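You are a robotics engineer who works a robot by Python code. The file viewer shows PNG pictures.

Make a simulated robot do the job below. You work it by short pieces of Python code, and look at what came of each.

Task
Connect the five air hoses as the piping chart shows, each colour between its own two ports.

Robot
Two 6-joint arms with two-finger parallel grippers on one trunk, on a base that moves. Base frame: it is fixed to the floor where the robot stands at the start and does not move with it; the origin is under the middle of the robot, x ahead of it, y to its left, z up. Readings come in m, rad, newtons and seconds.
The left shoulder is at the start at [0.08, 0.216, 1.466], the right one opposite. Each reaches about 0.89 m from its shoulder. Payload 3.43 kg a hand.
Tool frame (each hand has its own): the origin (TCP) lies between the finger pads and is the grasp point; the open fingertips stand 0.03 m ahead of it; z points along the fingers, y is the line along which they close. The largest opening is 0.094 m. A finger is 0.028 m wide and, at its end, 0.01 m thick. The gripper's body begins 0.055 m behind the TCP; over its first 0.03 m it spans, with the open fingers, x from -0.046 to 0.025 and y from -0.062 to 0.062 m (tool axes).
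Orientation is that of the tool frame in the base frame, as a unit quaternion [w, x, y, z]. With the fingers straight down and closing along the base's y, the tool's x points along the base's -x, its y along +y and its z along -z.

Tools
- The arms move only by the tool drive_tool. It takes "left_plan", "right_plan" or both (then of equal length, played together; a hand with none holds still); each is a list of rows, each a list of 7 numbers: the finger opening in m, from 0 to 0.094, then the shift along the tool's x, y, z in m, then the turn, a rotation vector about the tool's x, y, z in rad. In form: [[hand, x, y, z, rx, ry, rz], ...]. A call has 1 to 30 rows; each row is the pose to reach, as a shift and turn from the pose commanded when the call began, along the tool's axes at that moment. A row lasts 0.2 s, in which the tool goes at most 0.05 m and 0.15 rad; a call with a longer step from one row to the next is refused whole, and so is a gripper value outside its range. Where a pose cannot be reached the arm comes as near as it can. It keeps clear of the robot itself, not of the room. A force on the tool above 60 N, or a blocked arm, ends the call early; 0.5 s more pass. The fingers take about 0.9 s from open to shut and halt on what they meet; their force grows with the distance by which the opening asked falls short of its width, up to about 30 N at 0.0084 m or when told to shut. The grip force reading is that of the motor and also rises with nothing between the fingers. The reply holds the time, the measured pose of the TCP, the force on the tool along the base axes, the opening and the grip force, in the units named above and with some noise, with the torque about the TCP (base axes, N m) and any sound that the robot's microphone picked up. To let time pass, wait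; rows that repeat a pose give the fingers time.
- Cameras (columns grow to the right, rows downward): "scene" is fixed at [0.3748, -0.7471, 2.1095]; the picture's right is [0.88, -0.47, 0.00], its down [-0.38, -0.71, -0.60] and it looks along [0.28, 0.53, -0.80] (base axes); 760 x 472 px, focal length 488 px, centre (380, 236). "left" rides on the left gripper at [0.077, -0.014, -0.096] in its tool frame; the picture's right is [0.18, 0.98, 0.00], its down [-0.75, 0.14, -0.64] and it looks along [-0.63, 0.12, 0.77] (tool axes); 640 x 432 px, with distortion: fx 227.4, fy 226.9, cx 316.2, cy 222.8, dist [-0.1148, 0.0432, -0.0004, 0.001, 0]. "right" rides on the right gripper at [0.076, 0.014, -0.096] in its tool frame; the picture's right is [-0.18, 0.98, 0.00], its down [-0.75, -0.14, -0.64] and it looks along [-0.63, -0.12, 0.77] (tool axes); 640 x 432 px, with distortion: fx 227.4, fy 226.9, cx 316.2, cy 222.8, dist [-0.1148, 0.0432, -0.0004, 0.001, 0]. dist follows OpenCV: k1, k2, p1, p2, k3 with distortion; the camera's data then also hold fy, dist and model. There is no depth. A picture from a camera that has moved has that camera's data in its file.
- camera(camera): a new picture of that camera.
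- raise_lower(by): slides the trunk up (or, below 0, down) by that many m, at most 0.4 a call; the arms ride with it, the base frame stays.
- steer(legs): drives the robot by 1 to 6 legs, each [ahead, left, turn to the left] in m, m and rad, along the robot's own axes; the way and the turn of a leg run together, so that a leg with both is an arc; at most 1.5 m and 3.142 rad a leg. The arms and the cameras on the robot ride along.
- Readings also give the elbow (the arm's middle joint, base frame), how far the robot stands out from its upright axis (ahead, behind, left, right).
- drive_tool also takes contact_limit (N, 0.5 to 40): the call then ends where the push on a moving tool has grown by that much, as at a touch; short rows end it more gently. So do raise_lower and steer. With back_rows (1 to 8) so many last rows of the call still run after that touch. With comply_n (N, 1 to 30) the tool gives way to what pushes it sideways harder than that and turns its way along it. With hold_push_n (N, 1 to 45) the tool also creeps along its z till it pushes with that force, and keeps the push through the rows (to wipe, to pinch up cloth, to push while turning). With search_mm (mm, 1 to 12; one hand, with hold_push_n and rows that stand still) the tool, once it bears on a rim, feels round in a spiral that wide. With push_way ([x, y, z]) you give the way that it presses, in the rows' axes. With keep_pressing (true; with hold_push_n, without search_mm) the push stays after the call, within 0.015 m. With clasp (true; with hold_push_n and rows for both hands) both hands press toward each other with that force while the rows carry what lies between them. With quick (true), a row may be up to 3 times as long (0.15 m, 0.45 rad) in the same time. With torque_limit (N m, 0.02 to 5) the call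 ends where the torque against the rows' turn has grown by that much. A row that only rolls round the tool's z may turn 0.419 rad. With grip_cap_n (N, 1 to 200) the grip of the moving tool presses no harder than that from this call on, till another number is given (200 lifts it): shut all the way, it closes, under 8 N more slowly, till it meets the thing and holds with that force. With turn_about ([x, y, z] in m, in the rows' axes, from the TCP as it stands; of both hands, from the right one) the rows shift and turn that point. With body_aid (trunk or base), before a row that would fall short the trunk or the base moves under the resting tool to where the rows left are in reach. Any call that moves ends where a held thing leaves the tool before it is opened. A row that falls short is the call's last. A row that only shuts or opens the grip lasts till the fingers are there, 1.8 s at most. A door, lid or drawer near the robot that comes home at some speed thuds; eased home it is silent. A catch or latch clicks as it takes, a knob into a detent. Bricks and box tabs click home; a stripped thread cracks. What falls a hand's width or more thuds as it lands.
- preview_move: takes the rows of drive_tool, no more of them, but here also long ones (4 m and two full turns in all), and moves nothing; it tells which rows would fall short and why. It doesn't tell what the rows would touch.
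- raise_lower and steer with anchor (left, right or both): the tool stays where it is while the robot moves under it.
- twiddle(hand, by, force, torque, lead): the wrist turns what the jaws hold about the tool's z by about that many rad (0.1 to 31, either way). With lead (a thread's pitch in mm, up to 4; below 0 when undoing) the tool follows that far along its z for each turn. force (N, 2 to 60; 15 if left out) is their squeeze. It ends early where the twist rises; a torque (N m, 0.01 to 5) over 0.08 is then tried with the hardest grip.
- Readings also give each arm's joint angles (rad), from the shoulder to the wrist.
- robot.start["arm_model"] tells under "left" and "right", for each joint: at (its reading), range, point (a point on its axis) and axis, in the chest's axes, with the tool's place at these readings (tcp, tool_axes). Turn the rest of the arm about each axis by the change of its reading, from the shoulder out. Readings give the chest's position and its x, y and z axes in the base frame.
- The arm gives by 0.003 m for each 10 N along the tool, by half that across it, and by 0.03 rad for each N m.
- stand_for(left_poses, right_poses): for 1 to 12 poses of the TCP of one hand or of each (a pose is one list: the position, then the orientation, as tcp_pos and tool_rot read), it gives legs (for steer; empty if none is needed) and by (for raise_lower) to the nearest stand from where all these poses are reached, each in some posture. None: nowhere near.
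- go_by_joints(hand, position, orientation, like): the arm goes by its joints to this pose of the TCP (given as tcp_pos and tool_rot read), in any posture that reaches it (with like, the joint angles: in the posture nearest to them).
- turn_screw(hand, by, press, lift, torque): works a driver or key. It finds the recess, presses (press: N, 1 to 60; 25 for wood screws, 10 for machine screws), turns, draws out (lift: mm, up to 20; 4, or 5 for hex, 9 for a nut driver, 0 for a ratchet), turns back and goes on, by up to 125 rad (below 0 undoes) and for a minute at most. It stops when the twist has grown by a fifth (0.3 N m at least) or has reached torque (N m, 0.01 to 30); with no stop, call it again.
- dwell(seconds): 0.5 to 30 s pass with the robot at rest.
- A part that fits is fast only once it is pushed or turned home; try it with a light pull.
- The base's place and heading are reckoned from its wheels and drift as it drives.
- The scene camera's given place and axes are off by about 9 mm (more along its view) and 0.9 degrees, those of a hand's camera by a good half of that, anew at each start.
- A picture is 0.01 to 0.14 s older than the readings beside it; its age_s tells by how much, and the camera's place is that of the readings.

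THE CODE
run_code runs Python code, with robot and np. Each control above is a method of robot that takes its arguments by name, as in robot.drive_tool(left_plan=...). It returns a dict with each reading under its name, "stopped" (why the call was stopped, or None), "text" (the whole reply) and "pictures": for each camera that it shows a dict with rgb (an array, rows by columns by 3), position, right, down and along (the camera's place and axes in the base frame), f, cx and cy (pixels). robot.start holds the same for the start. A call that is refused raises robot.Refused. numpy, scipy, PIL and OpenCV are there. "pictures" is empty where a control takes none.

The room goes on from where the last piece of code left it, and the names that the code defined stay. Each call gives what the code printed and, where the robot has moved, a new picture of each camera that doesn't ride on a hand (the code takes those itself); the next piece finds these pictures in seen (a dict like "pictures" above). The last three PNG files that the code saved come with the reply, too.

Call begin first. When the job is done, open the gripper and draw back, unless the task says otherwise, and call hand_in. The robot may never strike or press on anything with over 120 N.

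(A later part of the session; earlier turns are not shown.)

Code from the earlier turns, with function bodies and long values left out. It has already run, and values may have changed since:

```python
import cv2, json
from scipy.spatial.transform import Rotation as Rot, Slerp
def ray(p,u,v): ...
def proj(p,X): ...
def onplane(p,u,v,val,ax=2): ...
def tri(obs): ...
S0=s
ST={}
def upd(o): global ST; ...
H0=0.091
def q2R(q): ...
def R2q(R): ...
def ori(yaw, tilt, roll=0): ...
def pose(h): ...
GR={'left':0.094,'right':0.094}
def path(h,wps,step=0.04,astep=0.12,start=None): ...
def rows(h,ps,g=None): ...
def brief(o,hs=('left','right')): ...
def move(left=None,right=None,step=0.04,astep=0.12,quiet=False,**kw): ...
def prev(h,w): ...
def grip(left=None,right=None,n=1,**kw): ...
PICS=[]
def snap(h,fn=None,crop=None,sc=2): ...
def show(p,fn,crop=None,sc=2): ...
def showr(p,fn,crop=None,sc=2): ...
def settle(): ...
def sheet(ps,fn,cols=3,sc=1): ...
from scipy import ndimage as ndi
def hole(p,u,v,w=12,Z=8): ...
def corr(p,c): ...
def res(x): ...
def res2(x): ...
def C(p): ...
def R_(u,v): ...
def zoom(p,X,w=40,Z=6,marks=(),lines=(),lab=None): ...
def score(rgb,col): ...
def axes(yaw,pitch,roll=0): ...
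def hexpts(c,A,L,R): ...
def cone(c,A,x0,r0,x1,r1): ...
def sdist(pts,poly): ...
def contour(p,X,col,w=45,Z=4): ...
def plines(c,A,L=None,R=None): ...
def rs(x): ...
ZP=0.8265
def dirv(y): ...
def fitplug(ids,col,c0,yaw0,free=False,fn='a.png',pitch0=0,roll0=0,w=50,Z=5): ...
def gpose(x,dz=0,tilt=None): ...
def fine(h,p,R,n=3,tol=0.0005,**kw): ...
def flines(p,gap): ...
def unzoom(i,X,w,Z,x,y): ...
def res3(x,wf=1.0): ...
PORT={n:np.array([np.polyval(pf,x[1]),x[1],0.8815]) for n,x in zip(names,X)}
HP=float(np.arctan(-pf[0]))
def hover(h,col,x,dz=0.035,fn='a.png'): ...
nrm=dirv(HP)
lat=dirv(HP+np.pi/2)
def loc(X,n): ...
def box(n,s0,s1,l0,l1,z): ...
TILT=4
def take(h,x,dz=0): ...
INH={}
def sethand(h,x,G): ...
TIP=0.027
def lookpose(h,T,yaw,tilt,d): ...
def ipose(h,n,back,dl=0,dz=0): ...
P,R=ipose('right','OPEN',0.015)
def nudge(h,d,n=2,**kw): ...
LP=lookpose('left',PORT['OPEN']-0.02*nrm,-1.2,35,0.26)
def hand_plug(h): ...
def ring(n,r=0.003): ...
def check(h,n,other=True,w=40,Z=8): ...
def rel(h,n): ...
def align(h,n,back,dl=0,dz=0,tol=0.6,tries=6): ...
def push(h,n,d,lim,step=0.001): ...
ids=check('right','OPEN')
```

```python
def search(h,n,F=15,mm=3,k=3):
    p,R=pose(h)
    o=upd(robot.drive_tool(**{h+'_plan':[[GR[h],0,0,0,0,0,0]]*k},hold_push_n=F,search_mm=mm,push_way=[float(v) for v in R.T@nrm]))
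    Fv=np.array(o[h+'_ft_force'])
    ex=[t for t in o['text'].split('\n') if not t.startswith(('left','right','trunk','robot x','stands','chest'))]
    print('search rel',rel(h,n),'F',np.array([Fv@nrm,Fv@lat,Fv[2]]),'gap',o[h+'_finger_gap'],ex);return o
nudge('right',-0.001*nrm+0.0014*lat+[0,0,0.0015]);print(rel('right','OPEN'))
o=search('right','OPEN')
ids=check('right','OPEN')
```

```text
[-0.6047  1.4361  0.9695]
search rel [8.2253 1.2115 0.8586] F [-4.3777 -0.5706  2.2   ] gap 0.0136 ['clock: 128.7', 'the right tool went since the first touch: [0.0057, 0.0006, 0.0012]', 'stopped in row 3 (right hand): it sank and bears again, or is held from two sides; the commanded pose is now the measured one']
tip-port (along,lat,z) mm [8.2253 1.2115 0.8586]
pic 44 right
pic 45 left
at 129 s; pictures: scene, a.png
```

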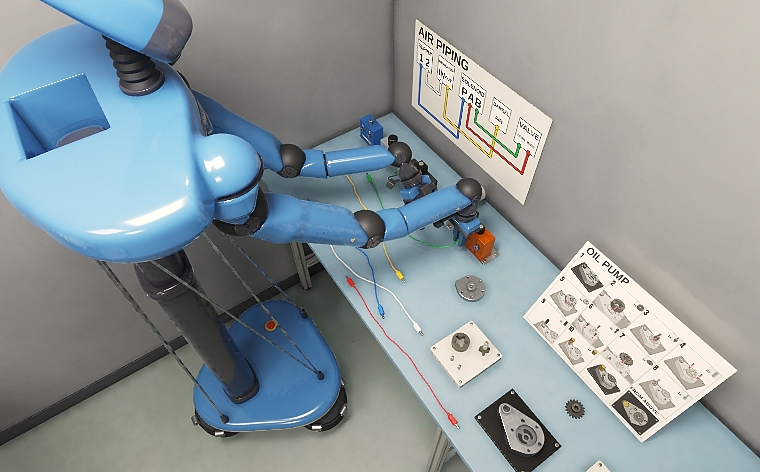

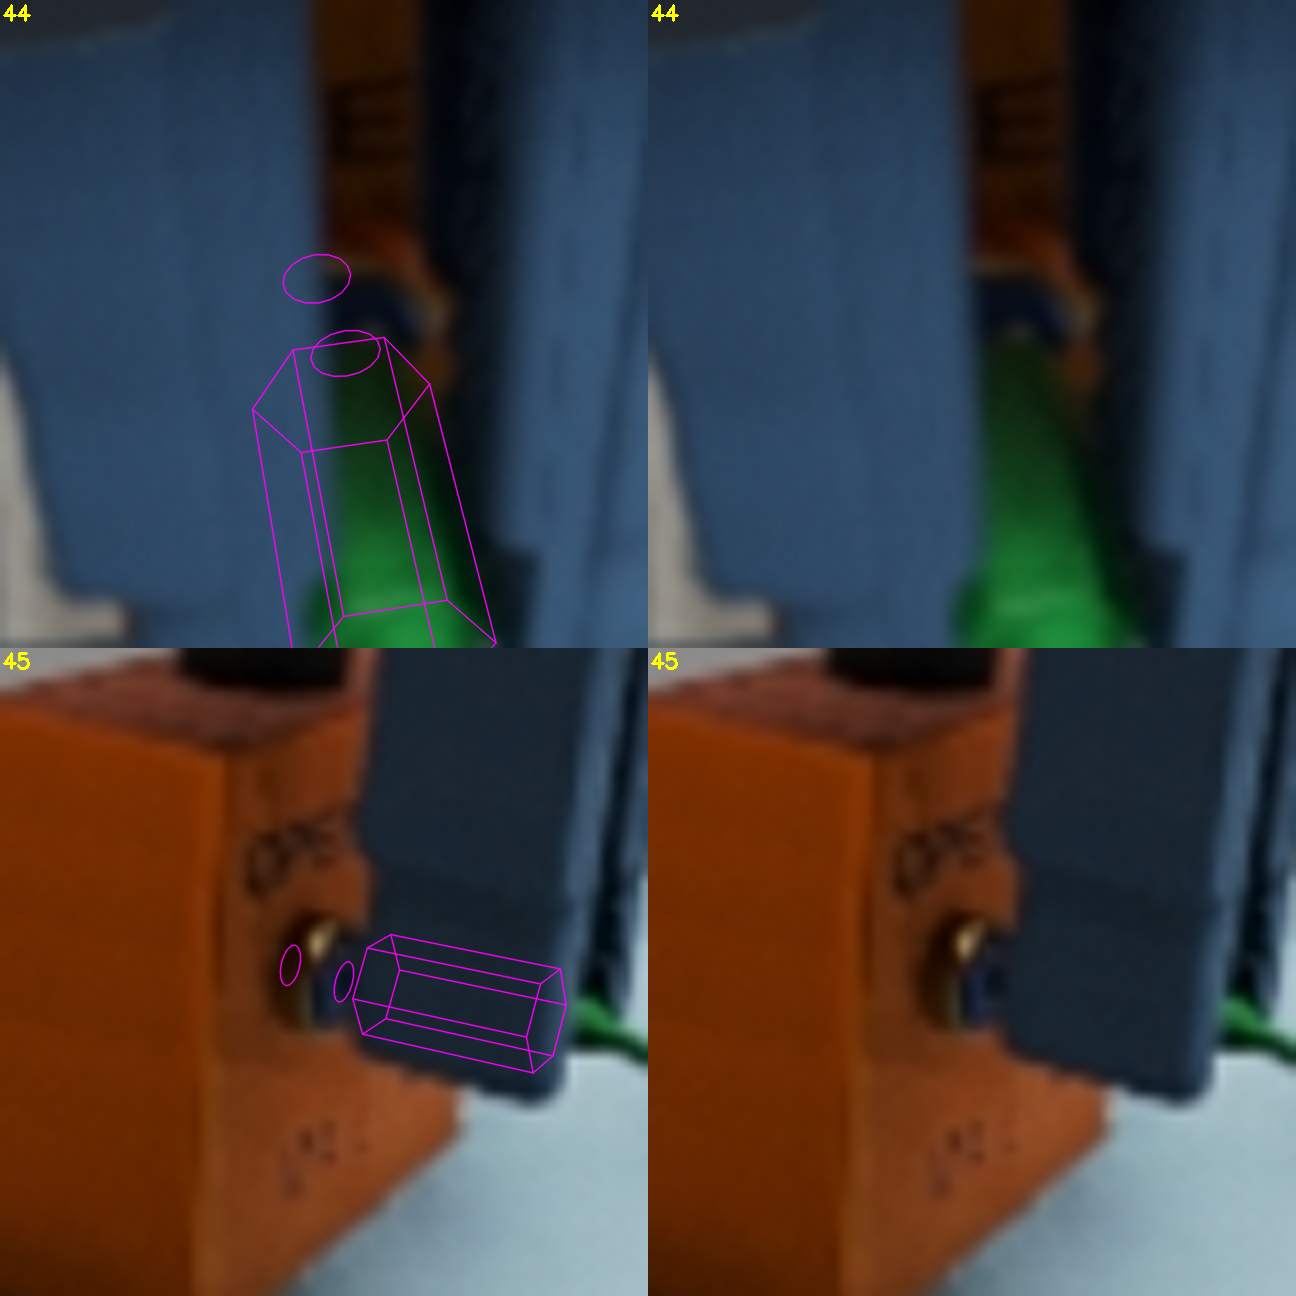

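```python
def step(h,n,d,k=3,**kw):
    o=nudge(h,d*nrm,n=k,**kw)
    F=np.array(o.get(h+'_mean force',o[h+'_ft_force']))
    ex=[t for t in o['text'].split('\n') if not t.startswith(('left','right','clock','trunk','robot x','stands','chest'))]
    print('step',d,'rel',rel(h,n),'F',np.array([F@nrm,F@lat,F[2]]),'T',o[h+'_ft_torque'],'gap',o[h+'_finger_gap'],[e[:90] for e in ex]);return F@nrm,o
for i in range(8):
    f,o=step('right','OPEN',0.0015)
    if f<-24: break
ids=check('right','OPEN')
```

```text
step 0.0015 rel [8.1233 1.1528 0.7299] F [-7.0473 -0.6374  3.98  ] T [-0.02, 0.02, -0.04] gap 0.0136 []
step 0.0015 rel [8.2094 1.1496 0.7768] F [-11.0943   0.8092   3.45  ] T [0.03, 0.16, 0.04] gap 0.0136 []
step 0.0015 rel [8.2128 1.1925 0.6461] F [-14.0384   0.5084   4.87  ] T [0.01, 0.21, 0.03] gap 0.0136 []
step 0.0015 rel [7.9798 0.3569 0.5794] F [-16.7955   0.3699   6.35  ] T [0.0, 0.18, -0.03] gap 0.0136 []
step 0.0015 rel [8.4253 0.3101 0.5159] F [-18.2634   0.5658   5.13  ] T [0.01, 0.25, -0.01] gap 0.0136 []
step 0.0015 rel [13.588   1.1643  0.8098] F [-15.1049   0.2926   5.09  ] T [0.02, 0.18, 0.01] gap 0.0136 ['heard: snap']
step 0.0015 rel [13.9442  1.2269  0.7461] F [-16.4182   0.1214   4.13  ] T [0.01, 0.19, 0.03] gap 0.0136 []
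step 0.0015 rel [13.9372  1.1701  0.5159] F [-18.9424  -0.201    5.18  ] T [-0.03, 0.25, -0.03] gap 0.0136 []
tip-port (along,lat,z) mm [13.9372  1.1701  0.5159]
pic 46 right
pic 47 left
at 134 s; pictures: scene, a.png
```

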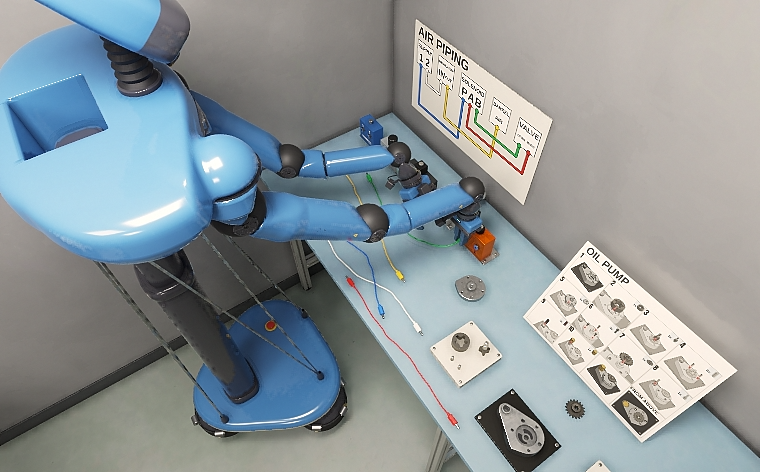

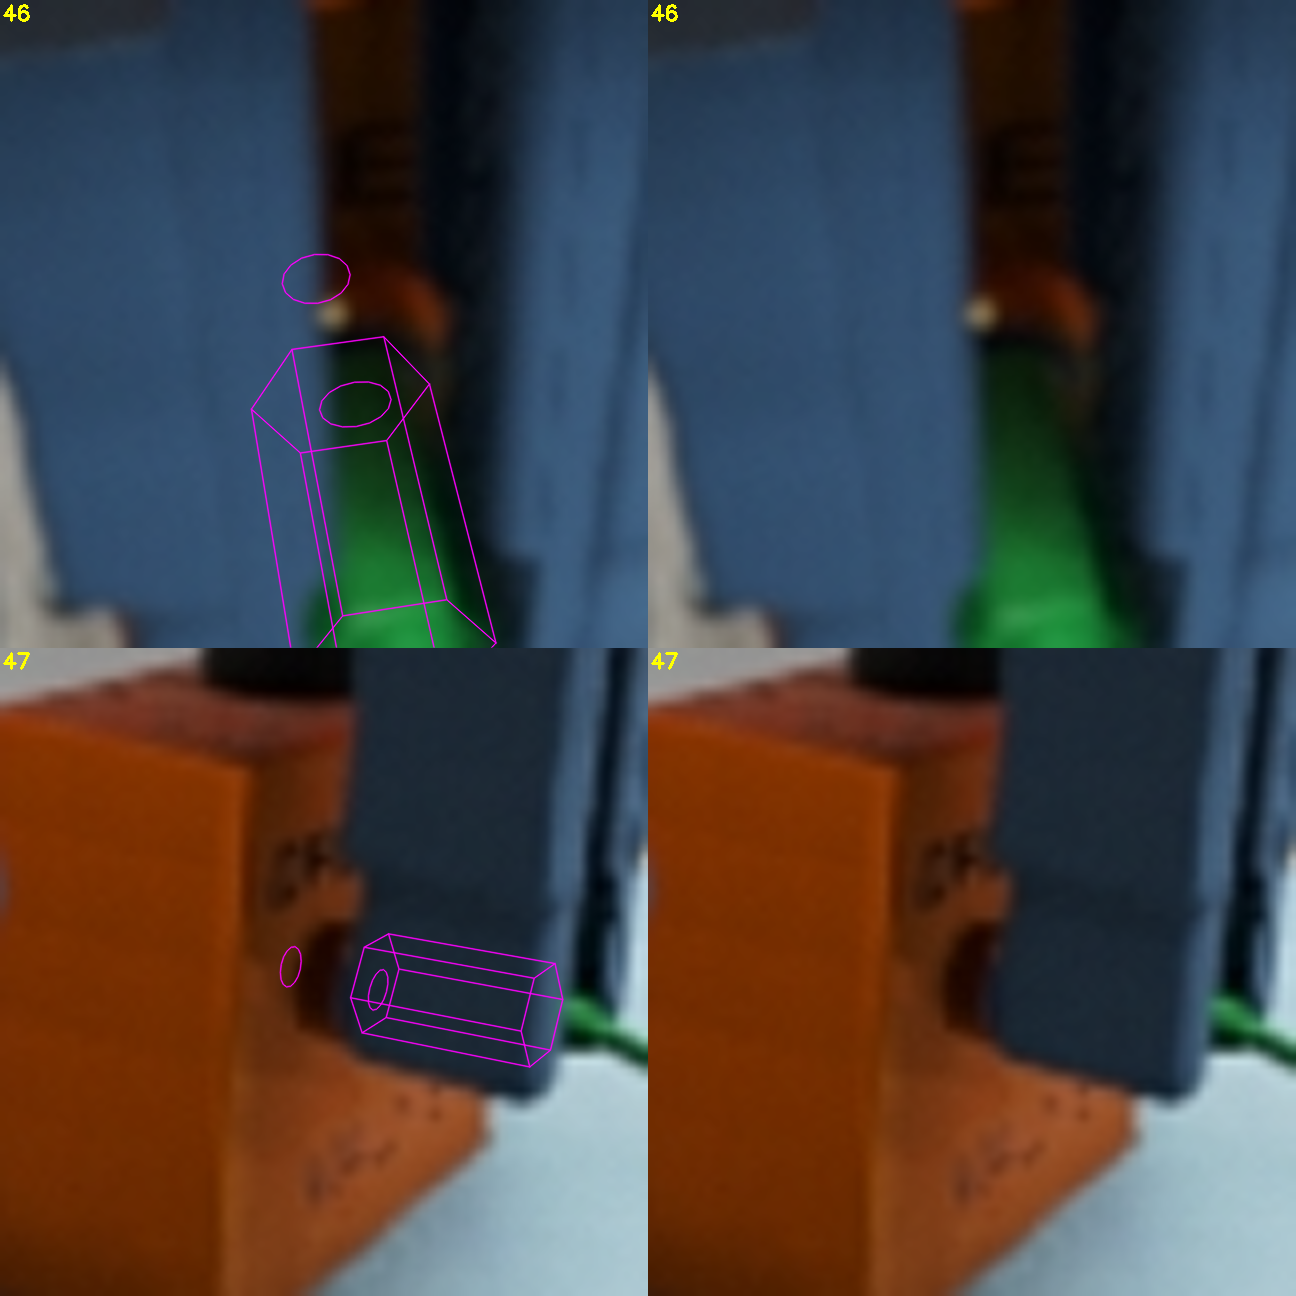

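```python
def tug(h,n):
    f=np.array(ST[h+'_ft_force'])@nrm; r0=rel(h,n)[0]
    for i in range(14):
        f,o=step(h,n,-0.003 if f<-8 else -0.0012)
        if f>4 or rel(h,n)[0]<r0-3: break
    ok=f>4
    if ok: step(h,n,0.0015)
    print('HOLDS' if ok else 'LOOSE');return ok
def release(h,g=0.026):
    grip(**{h:g});p,R=pose(h)
    move(**{h:(p+[0,0,0.03]-0.003*nrm,None)},step=0.008,quiet=True,contact_limit=6)
if tug('right','OPEN'):
    release('right')
    p,R=pose('right');move(right=(p+[-0.05,-0.03,0.02],None),quiet=True)
    a=snap('left');showr(a,'l.png');a=snap('right');showr(a,'r.png')
```

```text
step -0.003 rel [13.9934  1.236   0.6066] F [-14.3534  -0.0332   4.51  ] T [-0.03, 0.14, 0.01] gap 0.0136 []
step -0.003 rel [14.051   1.2265  0.7015] F [-9.7135 -0.0614  3.37  ] T [-0.01, 0.09, -0.03] gap 0.0136 []
step -0.003 rel [14.1023  1.1772  0.6911] F [-2.6418  0.0109  2.04  ] T [0.01, 0.01, -0.01] gap 0.0136 []
step -0.0012 rel [13.0446  0.2461  0.8617] F [-0.0916  1.3054  2.46  ] T [0.03, -0.09, 0.03] gap 0.0136 []
step -0.0012 rel [12.9934  0.1381  0.8231] F [2.0734 1.6534 3.02  ] T [0.05, -0.19, 0.06] gap 0.0136 []
step -0.0012 rel [13.044   0.1355  0.8877] F [5.2896 1.2539 0.87  ] T [0.04, -0.17, 0.03] gap 0.0136 []
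step 0.0015 rel [13.044   0.1355  0.8877] F [4.4058 0.2463 0.98  ] T [0.01, -0.16, 0.02] gap 0.0136 []
HOLDS
r p [ 1.0105 -0.0663  0.9071] F [0.2, 0.1, -0.7] gap 0.0255 gf 0.1
  | right joints allow a turn about the tool's z of: [2.967, -2.793]
pic 48 left
pic 49 right
at 143 s; pictures: scene, l.png, r.png
```

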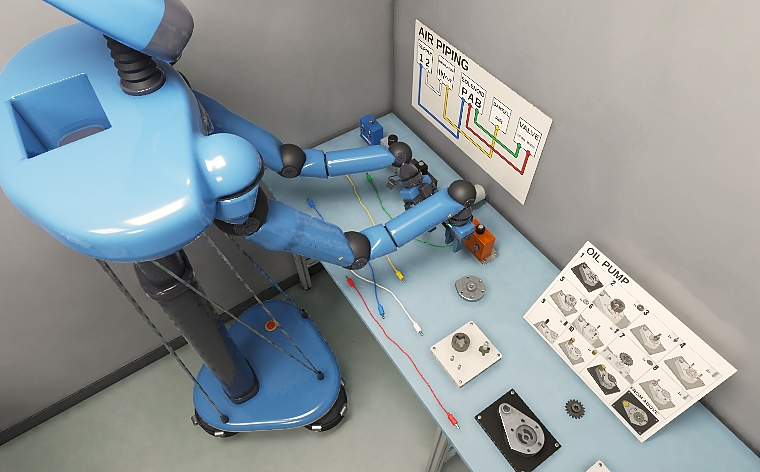

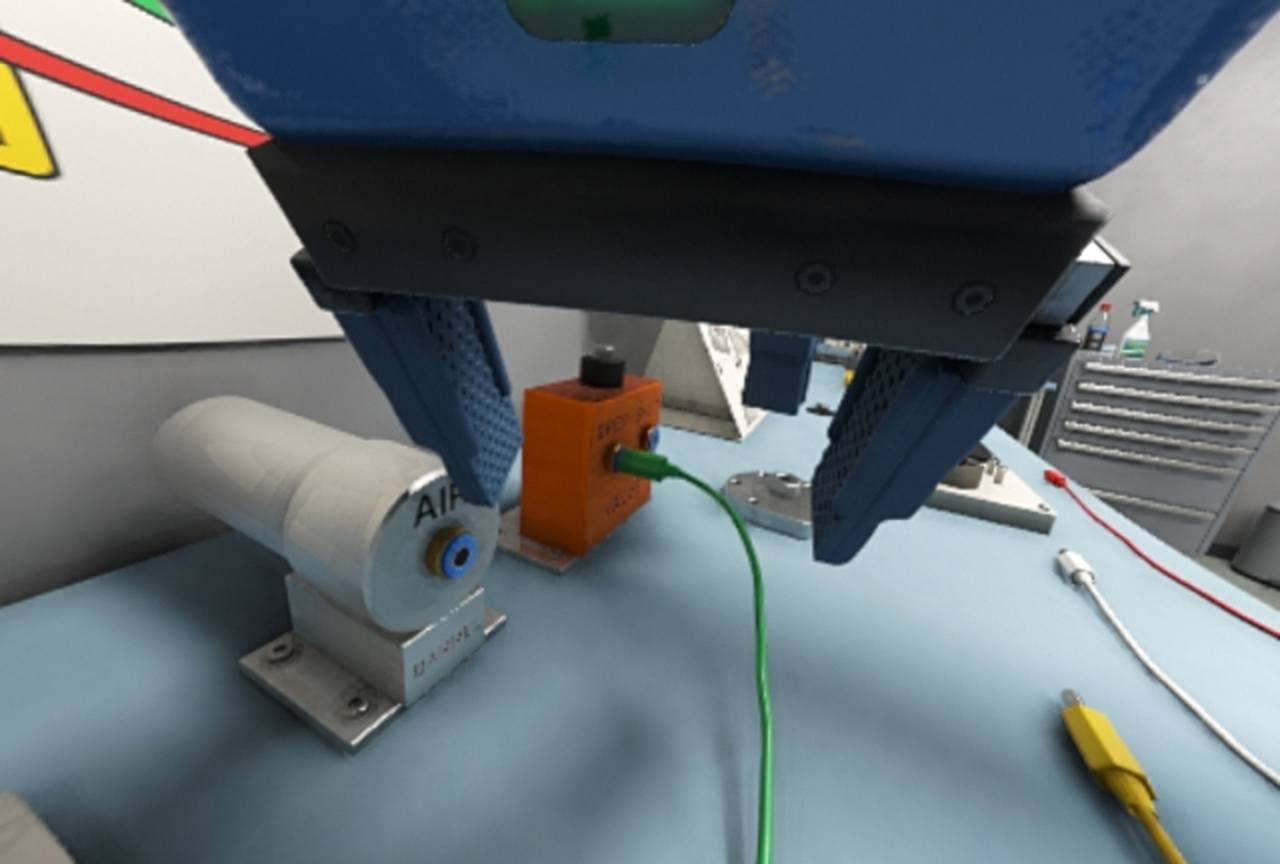

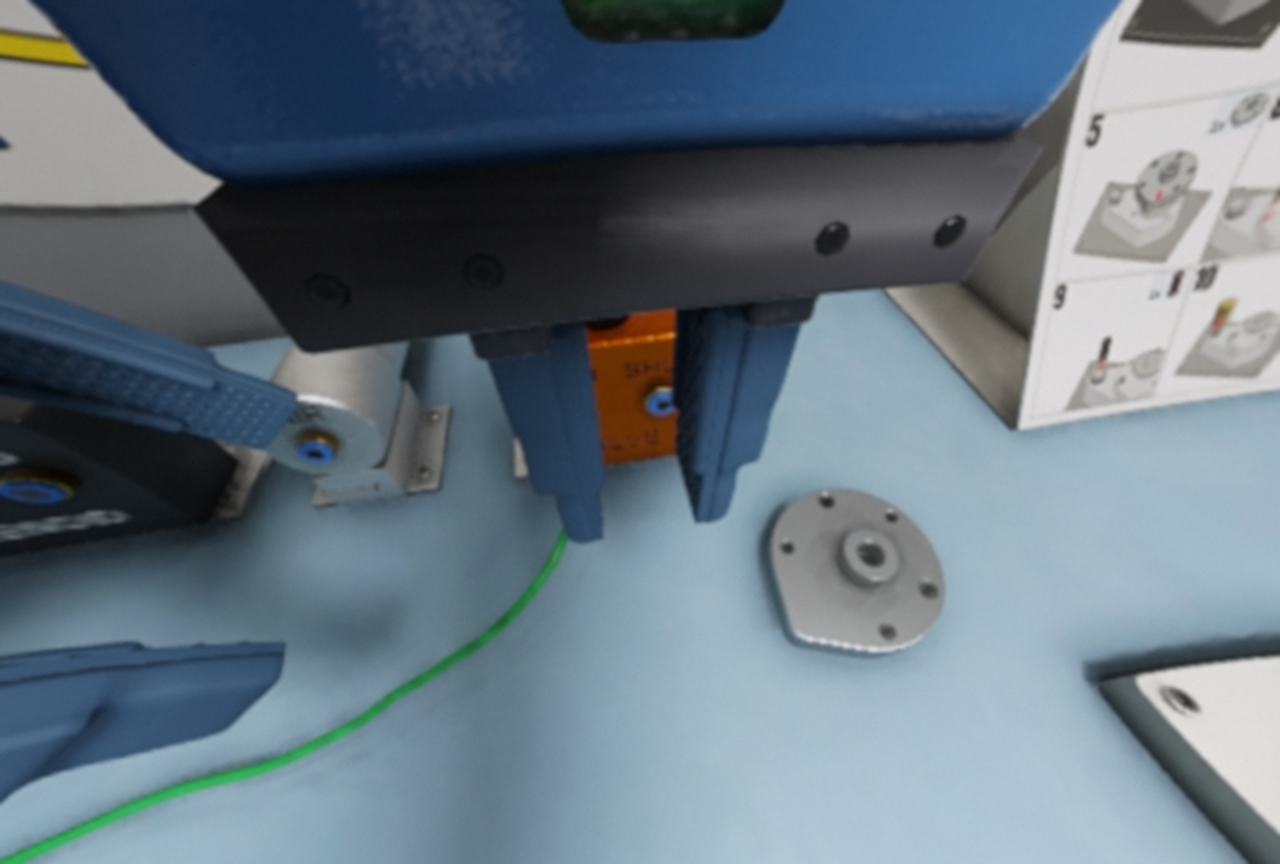

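```python
move(left=[([0.90,0.15,0.97],ori(-0.6,25)),([0.88,0.32,0.93],ori(0.6,10))],right=([0.88,-0.12,0.97],ori(H0,15)),quiet=True)
grip(left=0.032,right=0.094)
print(onplane(seen['scene'],369,177,ZP), onplane(S0,433,240,ZP),onplane(S0,352,151,ZP))
move(left=([0.92,0.35,0.90],ori(1.57,TILT)),quiet=True);settle()
a=snap('left');showr(a,'l.png',sc=1.5)
def findplug(p,col,near=None,rad=0.08,z=ZP):
    # top view of the colour mask; thick blobs are sleeves
    p=C(p);near=np.array(near[:2]);g=np.arange(-rad,rad,0.0005)
    XX,YY=np.meshgrid(g+near[0],g+near[1],indexing='ij')
    W=np.stack([XX.ravel(),YY.ravel(),np.full(XX.size,z)],1)
    ok=((W-p['position'])@p['along'])/np.linalg.norm(W-p['position'],axis=1)>0.5
    uv=proj(p,W).astype(np.float32);uv[~ok]=-10
    im=cv2.remap(p['rgb'],uv[:,0].reshape(XX.shape),uv[:,1].reshape(XX.shape),cv2.INTER_LINEAR)
    m=(score(im,col)>1).astype(np.uint8)
    op=cv2.morphologyEx(m,cv2.MORPH_OPEN,cv2.getStructuringElement(cv2.MORPH_ELLIPSE,(21,21)))
    lab,n=ndi.label(op);out=[]
    for k in range(1,n+1):
        i,j=np.nonzero(lab==k);P=np.stack([XX[i,j],YY[i,j]],1);c=P.mean(0)
        w,v=np.linalg.eigh(np.cov(P.T));ax=v[:,1]
        i2,j2=np.nonzero(m&~op);Q=np.stack([XX[i2,j2],YY[i2,j2]],1)-c;Q=Q[np.linalg.norm(Q,axis=1)<0.04]
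        if len(Q) and (Q@ax).mean()>0: ax=-ax
        out.append((np.linalg.norm(c-near),np.r_[c,z,np.arctan2(ax[1],ax[0])],len(i)))
    out.sort(key=lambda t:t[0]);print([(o[1],o[2]) for o in out]);return out[0][1]
g1=findplug(a,'green',[0.92,0.37]);g1=fitplug([a['id']],'green',g1[:3],g1[3])
```

```text
off right 0.0038 0.006
l p [0.8793 0.3176 0.9296] F [0.1, 0.6, -0.5] gap 0.0323 gf 0.1
r p [ 0.8784 -0.1204  0.9724] F [0.6, -1.0, -0.4] gap 0.0937 gf 0.0
  | left joints allow a turn about the tool's z of: [3.665, -2.269] | right joints allow a turn about the tool's z of: [3.142, -2.793]
[0.9127 0.3495 0.8265] [0.9682 0.0017 0.8265] [0.9176 0.4987 0.8265]
  off left 0.0033 0.004
pic 50 left
[(array([0.9038, 0.3522, 0.8265, 1.487 ]), 1761)]
plug green [ 0.904   0.3519  0.8265  1.4552  0.     -0.4751] inl 136 / 202
at 151 s; pictures: scene, l.png, a.png
```

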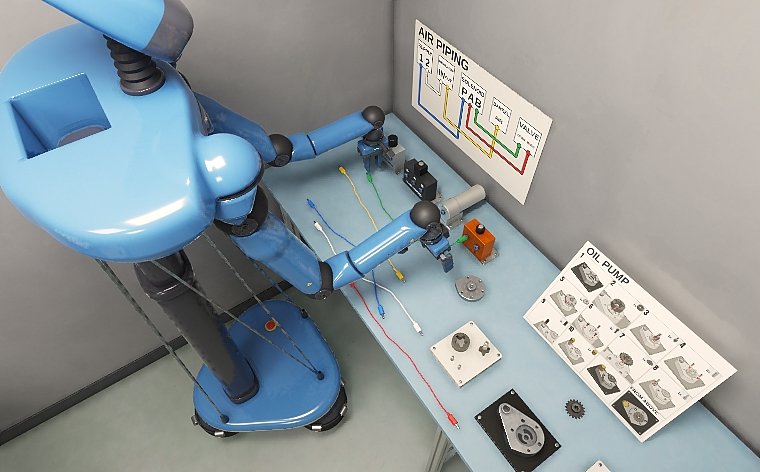

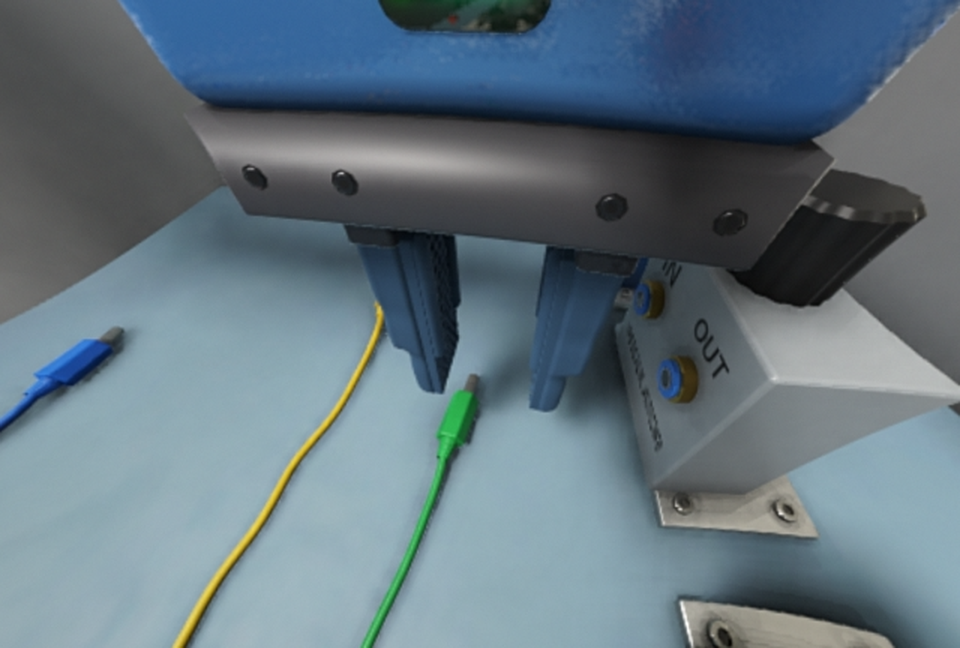

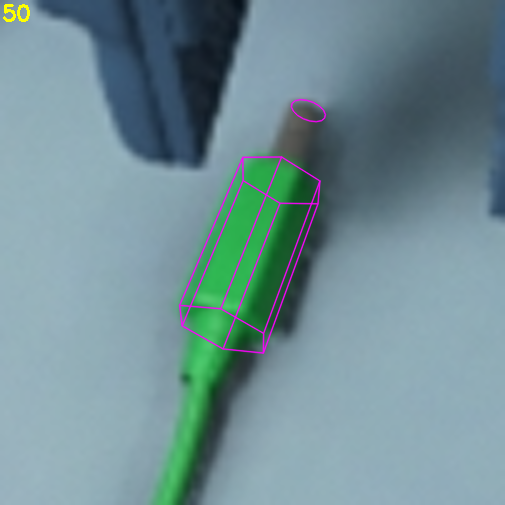

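```python
def pick(h,col,x):
    x=hover(h,col,x,dz=0.03,fn='b.png')
    take(h,x);G=pose(h);sethand(h,x,G)
    move(**{h:(G[0]+[0,0,0.03],None)},step=0.01);return x
g1=pick('left','green',g1)
P,R=ipose('left','B',0.015)
move(left=[([0.90,0.31,0.905],ori(0.9,4)),([0.91,0.22,0.905],R),(P-0.02*nrm,R)],step=0.02,astep=0.1)
align('left','B',0.012)
LP=lookpose('right',PORT['B']-0.02*nrm,1.35,35,0.26);print(LP[0])
move(right=[([0.88,-0.02,0.97],ori(1.35,35)),LP],step=0.03);settle()
ids=check('left','B');showr(PICS[ids[1]],'r.png',sc=1.5)
```

```text
pic 51 left
plug green [0.904  0.3523 0.8265 1.4718 0.     0.2656] inl 141 / 206
fine left [0.904  0.3475 0.8556] err [0.6006 1.1297 0.1   ] [-0.0005 -0.0007 -0.003 ] F [0.9, -0.2, 0.8]
touch [0.903  0.3456 0.8505] want [0.9034 0.3464 0.8505] True
l p [0.903  0.3469 0.8507] F [-2.2, -0.4, 1.4] gap 0.0134 gf 30.3
  | left joints allow a turn about the tool's z of: [4.363, -1.396]
held [0.9033 0.3469 0.8507] [-0.69, -0.49, 1.43] 0.0134
inhand [-0.0038  0.      0.0245] [-0.9976  0.      0.0694] 3.9769712798642933
l p [0.9034 0.3485 0.8822] F [0.3, -0.6, -0.2] gap 0.0134 gf 29.8
  | left joints allow a turn about the tool's z of: [4.363, -1.396]
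l p [0.9397 0.1624 0.9053] F [0.1, -0.3, -0.3] gap 0.0134 gf 30.2
  | left joints allow a turn about the tool's z of: [3.316, -2.443]
  off left 0.0034 0.007
aligned [-11.8266  -0.2621  -0.3028] 4
[0.9476 0.0533 0.9415]
r p [0.9473 0.0524 0.9423] F [0.3, 0.1, -0.5] gap 0.0937 gf 0.1
  | right joints allow a turn about the tool's z of: [4.189, -1.745]
tip-port (along,lat,z) mm [-11.7172  -0.1725  -0.5028]
pic 52 left
pic 53 right
at 171 s; pictures: scene, b.png, a.png, r.png
```

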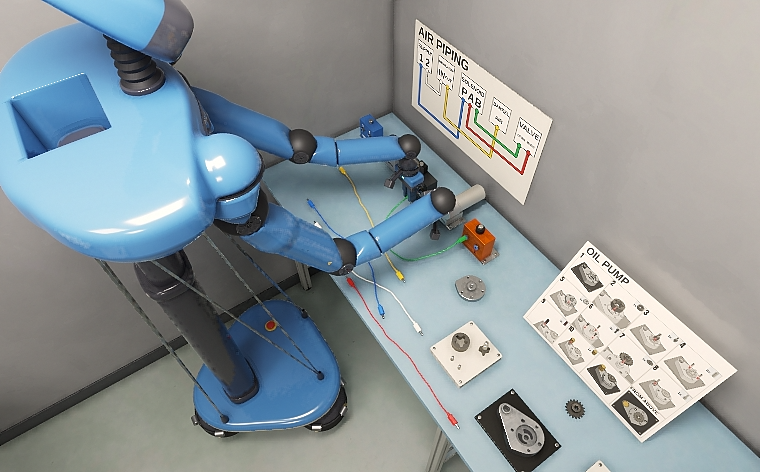

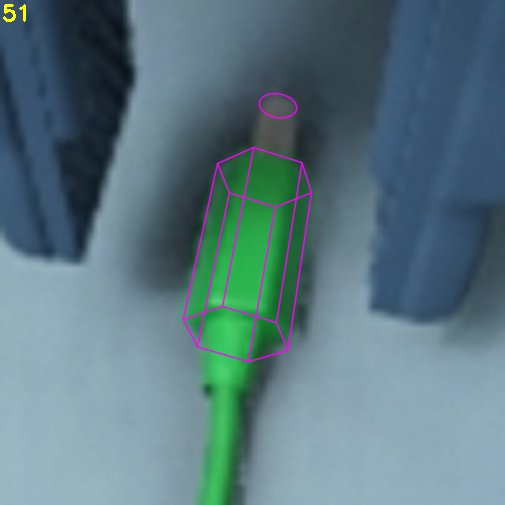

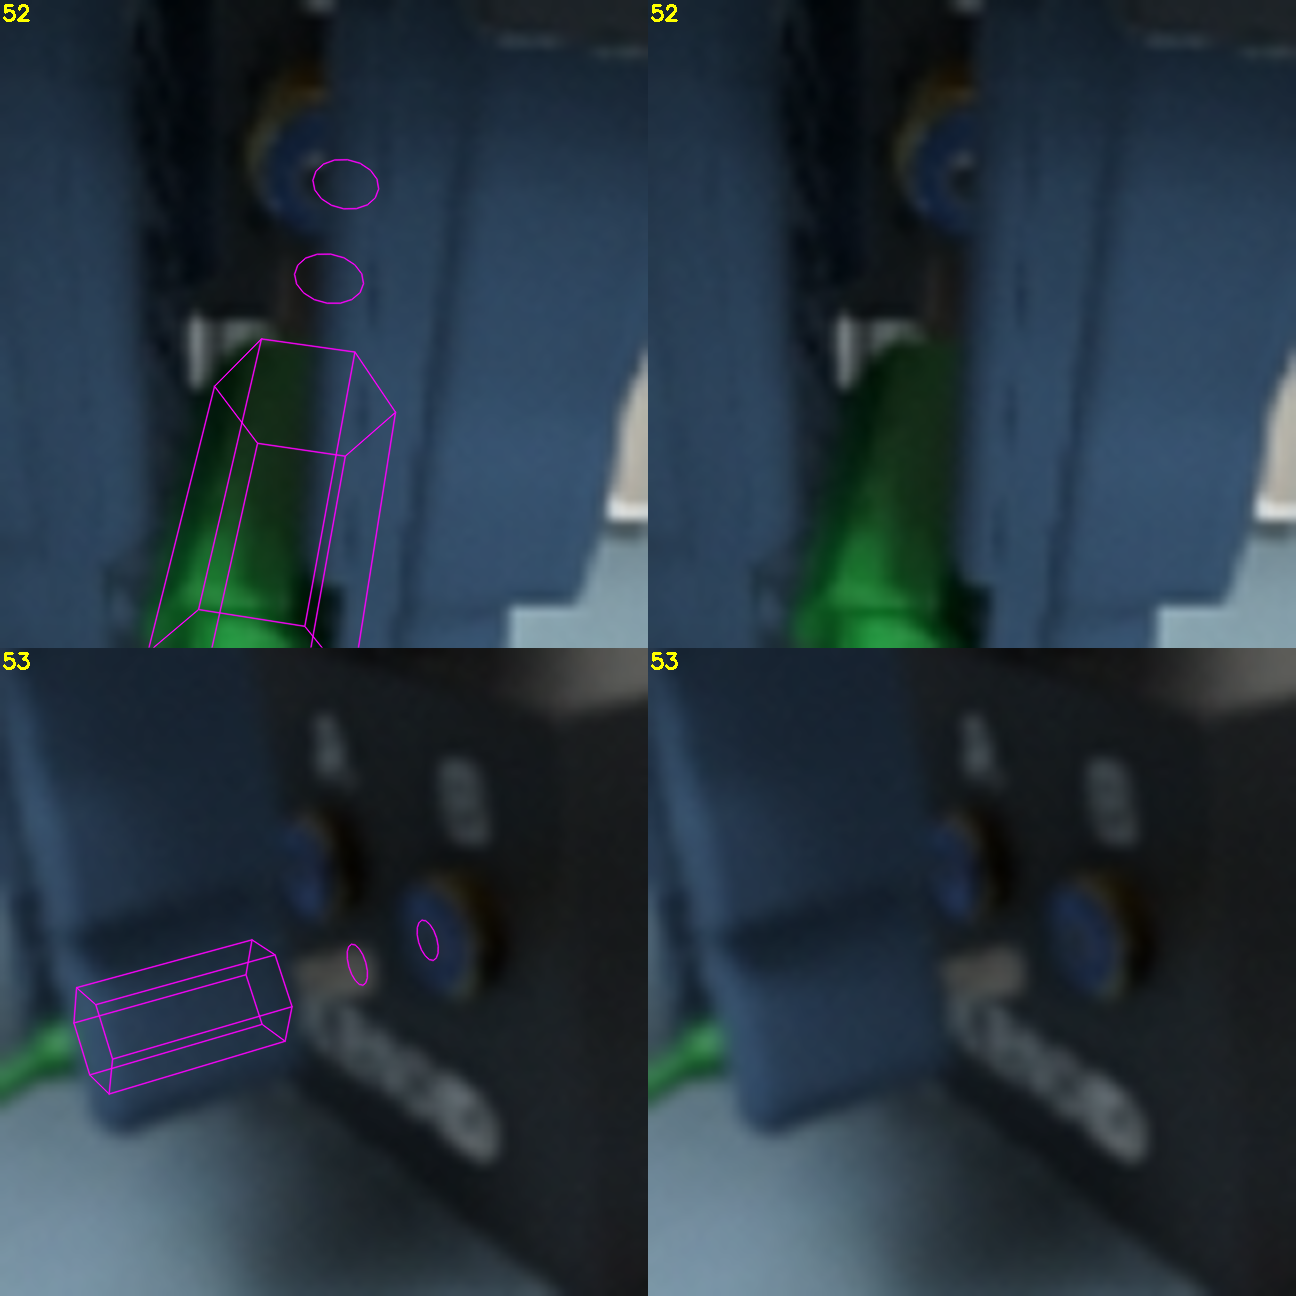

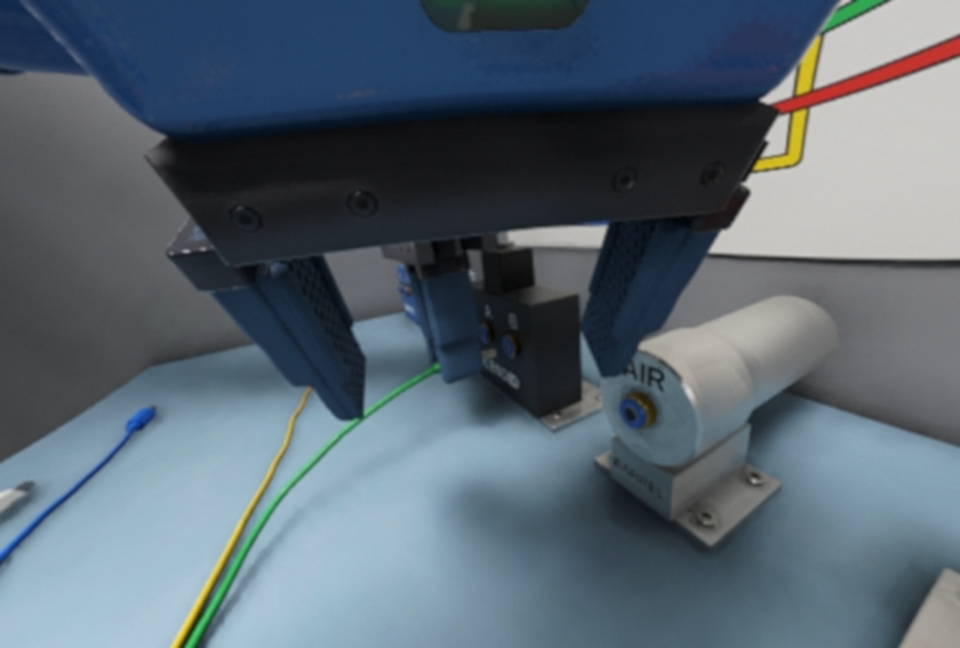

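```python
def insert(h,n,dl=0.0003,dz=0.0008):
    align(h,n,0.003,dl,dz,tol=0.8,tries=4)
    o=search(h,n,F=14)
    snapd='snap' in o['text'].split('heard')[-1] and 'heard' in o['text']
    if rel(h,n)[0]<4.5: print('NOT IN');return False
    for i in range(12):
        if snapd: break
        f,o=step(h,n,0.002)
        if 'heard' in o['text'] and 'snap' in o['text'].split('heard')[-1]: snapd=True
        if f<-27: break
    if snapd: step(h,n,0.001)
    print('SNAP' if snapd else 'no snap');return snapd
ok=insert('left','B')
if ok and tug('left','B'):
    release('left')
    p,R=pose('left');move(left=(p+[-0.05,0.04,0.02],None),quiet=True)
a=snap('right');showr(a,'r.png',sc=1.5)
```

```text
aligned [-3.3697  0.9087  1.1972] 2
search rel [ 6.9095 -0.3543  0.902 ] F [-6.071   1.6072  3.7   ] gap 0.0134 ['clock: 176.8', 'the left tool went since the first touch: [0.0051, 0.0008, 0.0008]', 'stopped in row 3 (left hand): it sank and bears again, or is held from two sides; the commanded pose is now the measured one']
step 0.002 rel [ 6.8652 -0.3095  0.8097] F [-5.4909 -0.9526  1.84  ] T [-0.02, 0.07, -0.02] gap 0.0134 []
step 0.002 rel [ 6.9184 -0.2601  0.8751] F [-5.6311 -1.0492  0.7   ] T [0.0, 0.09, 0.01] gap 0.0134 []
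step 0.002 rel [ 6.9336 -0.2374  0.874 ] F [-5.8946 -2.5907  1.    ] T [-0.07, 0.09, -0.07] gap 0.0134 []
step 0.002 rel [ 6.9336 -0.2374  0.874 ] F [-5.0226 -3.0189  1.1   ] T [-0.08, 0.08, -0.12] gap 0.0134 []
step 0.002 rel [ 6.8814 -0.2403  0.7845] F [-6.3391 -2.9184 -0.68  ] T [-0.08, 0.11, -0.08] gap 0.0134 []
step 0.002 rel [ 6.8814 -0.2403  0.7845] F [-5.7488 -3.2483 -1.2   ] T [-0.09, 0.16, -0.09] gap 0.0134 []
step 0.002 rel [ 6.9389 -0.2104  0.822 ] F [-6.6932 -4.3605 -2.39  ] T [-0.1, 0.23, -0.12] gap 0.0134 []
step 0.002 rel [ 6.9389 -0.2104  0.822 ] F [-7.1996 -5.7172 -2.4   ] T [-0.14, 0.22, -0.15] gap 0.0134 []
step 0.002 rel [ 6.9446 -0.2249  0.9207] F [-8.565  -5.4008 -1.72  ] T [-0.13, 0.26, -0.16] gap 0.0134 []
step 0.002 rel [ 6.1708 -0.4299  0.9759] F [-10.6932  -5.6821  -2.59  ] T [-0.13, 0.31, -0.18] gap 0.0134 []
step 0.002 rel [ 6.1708 -0.4299  0.9759] F [-11.9655  -6.1488  -2.5   ] T [-0.19, 0.3, -0.18] gap 0.0134 []
step 0.002 rel [ 6.1708 -0.4299  0.9759] F [-11.0079  -6.5251  -3.45  ] T [-0.18, 0.32, -0.16] gap 0.0134 []
no snap
pic 54 right
at 184 s; pictures: scene, r.png
```

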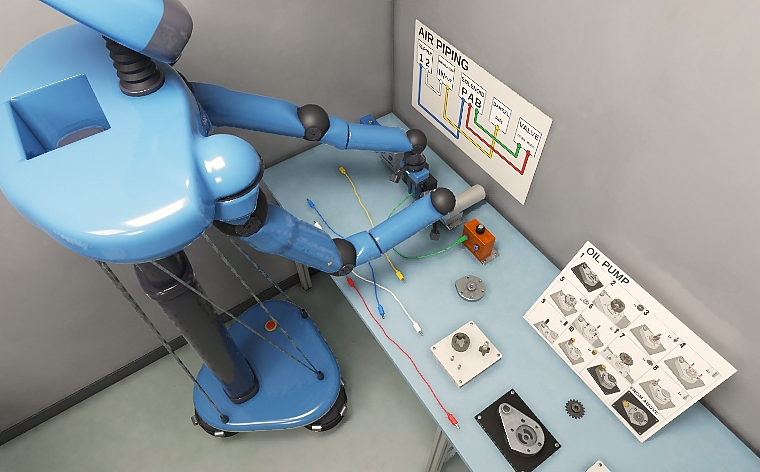

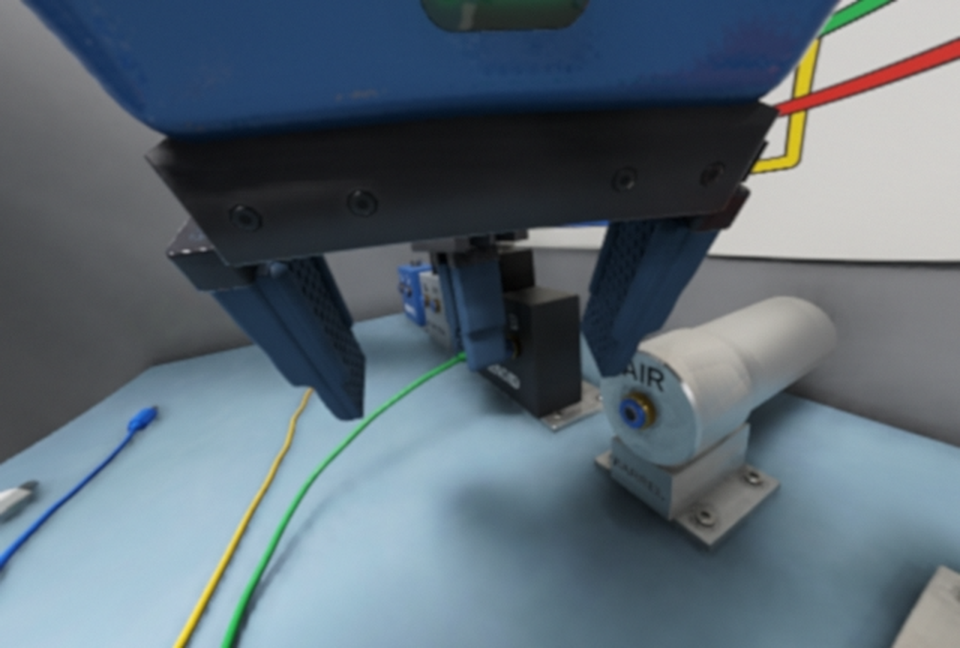

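```python
print(ST['text'])
for i in range(10):
    f,o=step('left','B',-0.003)
    if f>-3: break
print(o['left_joint angles'],o['chest position'])
```

```text
clock: 183.8
left_tcp_pos: [0.9808, 0.1704, 0.9079]
left_tool_rot: [0.016, -0.044, 0.999, -0.012]
left_ft_force: [-9.7, -6.8, -4.2]
left_mean force: [-10.31, -7.58, -3.45]
left_ft_torque: [-0.18, 0.32, -0.16]
left_finger_gap: 0.0134
left_grip_force: 30.5
left_joint angles: [-0.374, 1.03, 0.0, 0.25, 0.014, -1.241, 0.367]
left_elbow: [0.6946, 0.2575, 1.2393]
right_tcp_pos: [0.9474, 0.0531, 0.9433]
right_tool_rot: [0.234, -0.595, 0.746, 0.187]
right_ft_force: [0.5, -0.1, 0.0]
right_mean force: [-0.47, 0.11, 0.07]
right_ft_torque: [0.02, -0.04, 0.01]
right_finger_gap: 0.0937
right_grip_force: 0.1
right_joint angles: [0.054, 0.438, 0.0, 1.34, 0.585, -1.599, -1.239]
right_elbow: [0.601, -0.0721, 1.0815]
left joints allow a turn about the tool's z of: [0.0, 0.0]
trunk travel left (down, up): [-0.726, 0.114]
robot x, y, heading: [0.3159, 0.1276, 0.091]
stands out: [0.711, 0.367, 0.351, 0.353]
chest position: [0.3169, 0.1267, 1.395]
chest axes: [[0.9961, 0.0883, 0.0007], [-0.0883, 0.9961, 0.0009], [-0.0006, -0.001, 1.0]]
step -0.003 rel [ 6.2215 -0.432   1.039 ] F [-7.639  -6.1961 -4.35  ] T [-0.15, 0.27, -0.16] gap 0.0134 []
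step -0.003 rel [ 6.2141 -0.5198  1.0923] F [-3.7444 -4.9244 -2.86  ] T [-0.09, 0.16, -0.13] gap 0.0134 []
step -0.003 rel [ 6.1706 -0.5203  1.1828] F [ 2.1208 -5.5666 -3.65  ] T [-0.18, 0.03, -0.17] gap 0.0134 []
[-0.375, 0.929, 0.0, 0.459, 0.007, -1.333, 0.374] [0.3184, 0.1284, 1.395]
at 186 s; pictures: scene
```

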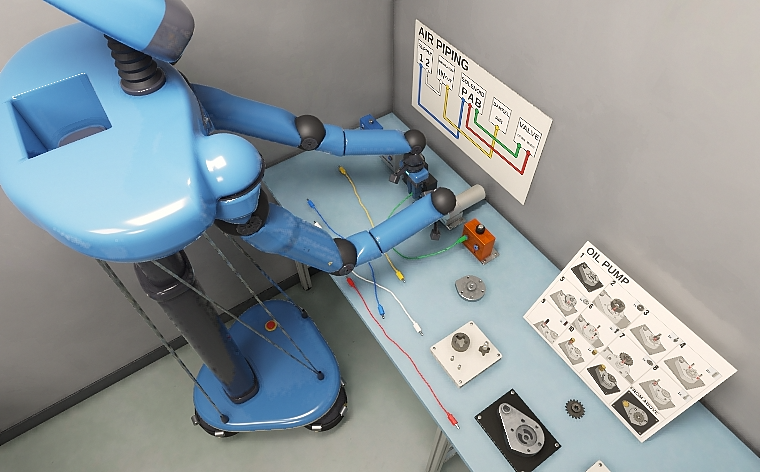

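```python
nudge('left',-0.002*lat+[0,0,-0.0012],n=3);print(ST['left_mean force'] if 'left_mean force' in ST else ST['left_ft_force'])
push('left','B',-0.025,10,step=0.0025)
move(right=([0.88,-0.05,1.0],ori(0.8,30)),quiet=True)
o=upd(robot.raise_lower(by=-0.12,anchor='both'));brief(o);print(o['left_joint angles'],o['right_joint angles'],o['left_elbow'],o['right_elbow'],o['chest position'])
align('left','B',0.012)
LP=lookpose('right',PORT['B']-0.02*nrm,1.35,35,0.26)
move(right=LP,step=0.03);settle()
ids=check('left','B');print(ST['left_joint angles'])
```

```text
[2.47, -2.65, -2.2]
push -0.025 rel [-19.0287   0.5302   2.0499] F [-1.1242 -0.1899 -0.5   ] gap 0.0134 []
  off right 0.0035 0.005
l p [0.9555 0.1684 0.9086] F [-0.5, -1.1, -0.1] gap 0.0134 gf 30.5
r p [ 0.8802 -0.0517  0.998 ] F [-0.2, -0.3, 0.7] gap 0.0937 gf 0.1
  | right hand out of reach, approached as far as the arm can: row 1
[-0.396, 0.766, 0.0, 1.047, -0.002, -1.761, 0.401] [0.206, 0.311, 0.0, 2.059, 0.45, -1.988, -0.654] [0.6427, 0.2672, 1.0734] [0.5634, -0.0962, 0.9747] [0.317, 0.1304, 1.3091]
aligned [-13.5158   0.2113   0.7888] 5
r p [0.9456 0.0515 0.9392] F [-1.2, 0.0, 1.4] gap 0.0937 gf 0.0
  | right joints allow a turn about the tool's z of: [4.014, -1.745]
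  off right 0.0035 0.007
tip-port (along,lat,z) mm [-13.4261   0.1019   0.8888]
pic 55 left
pic 56 right
[-0.401, 0.773, 0.0, 1.026, -0.031, -1.733, 0.4]
at 199 s; pictures: scene, a.png
```

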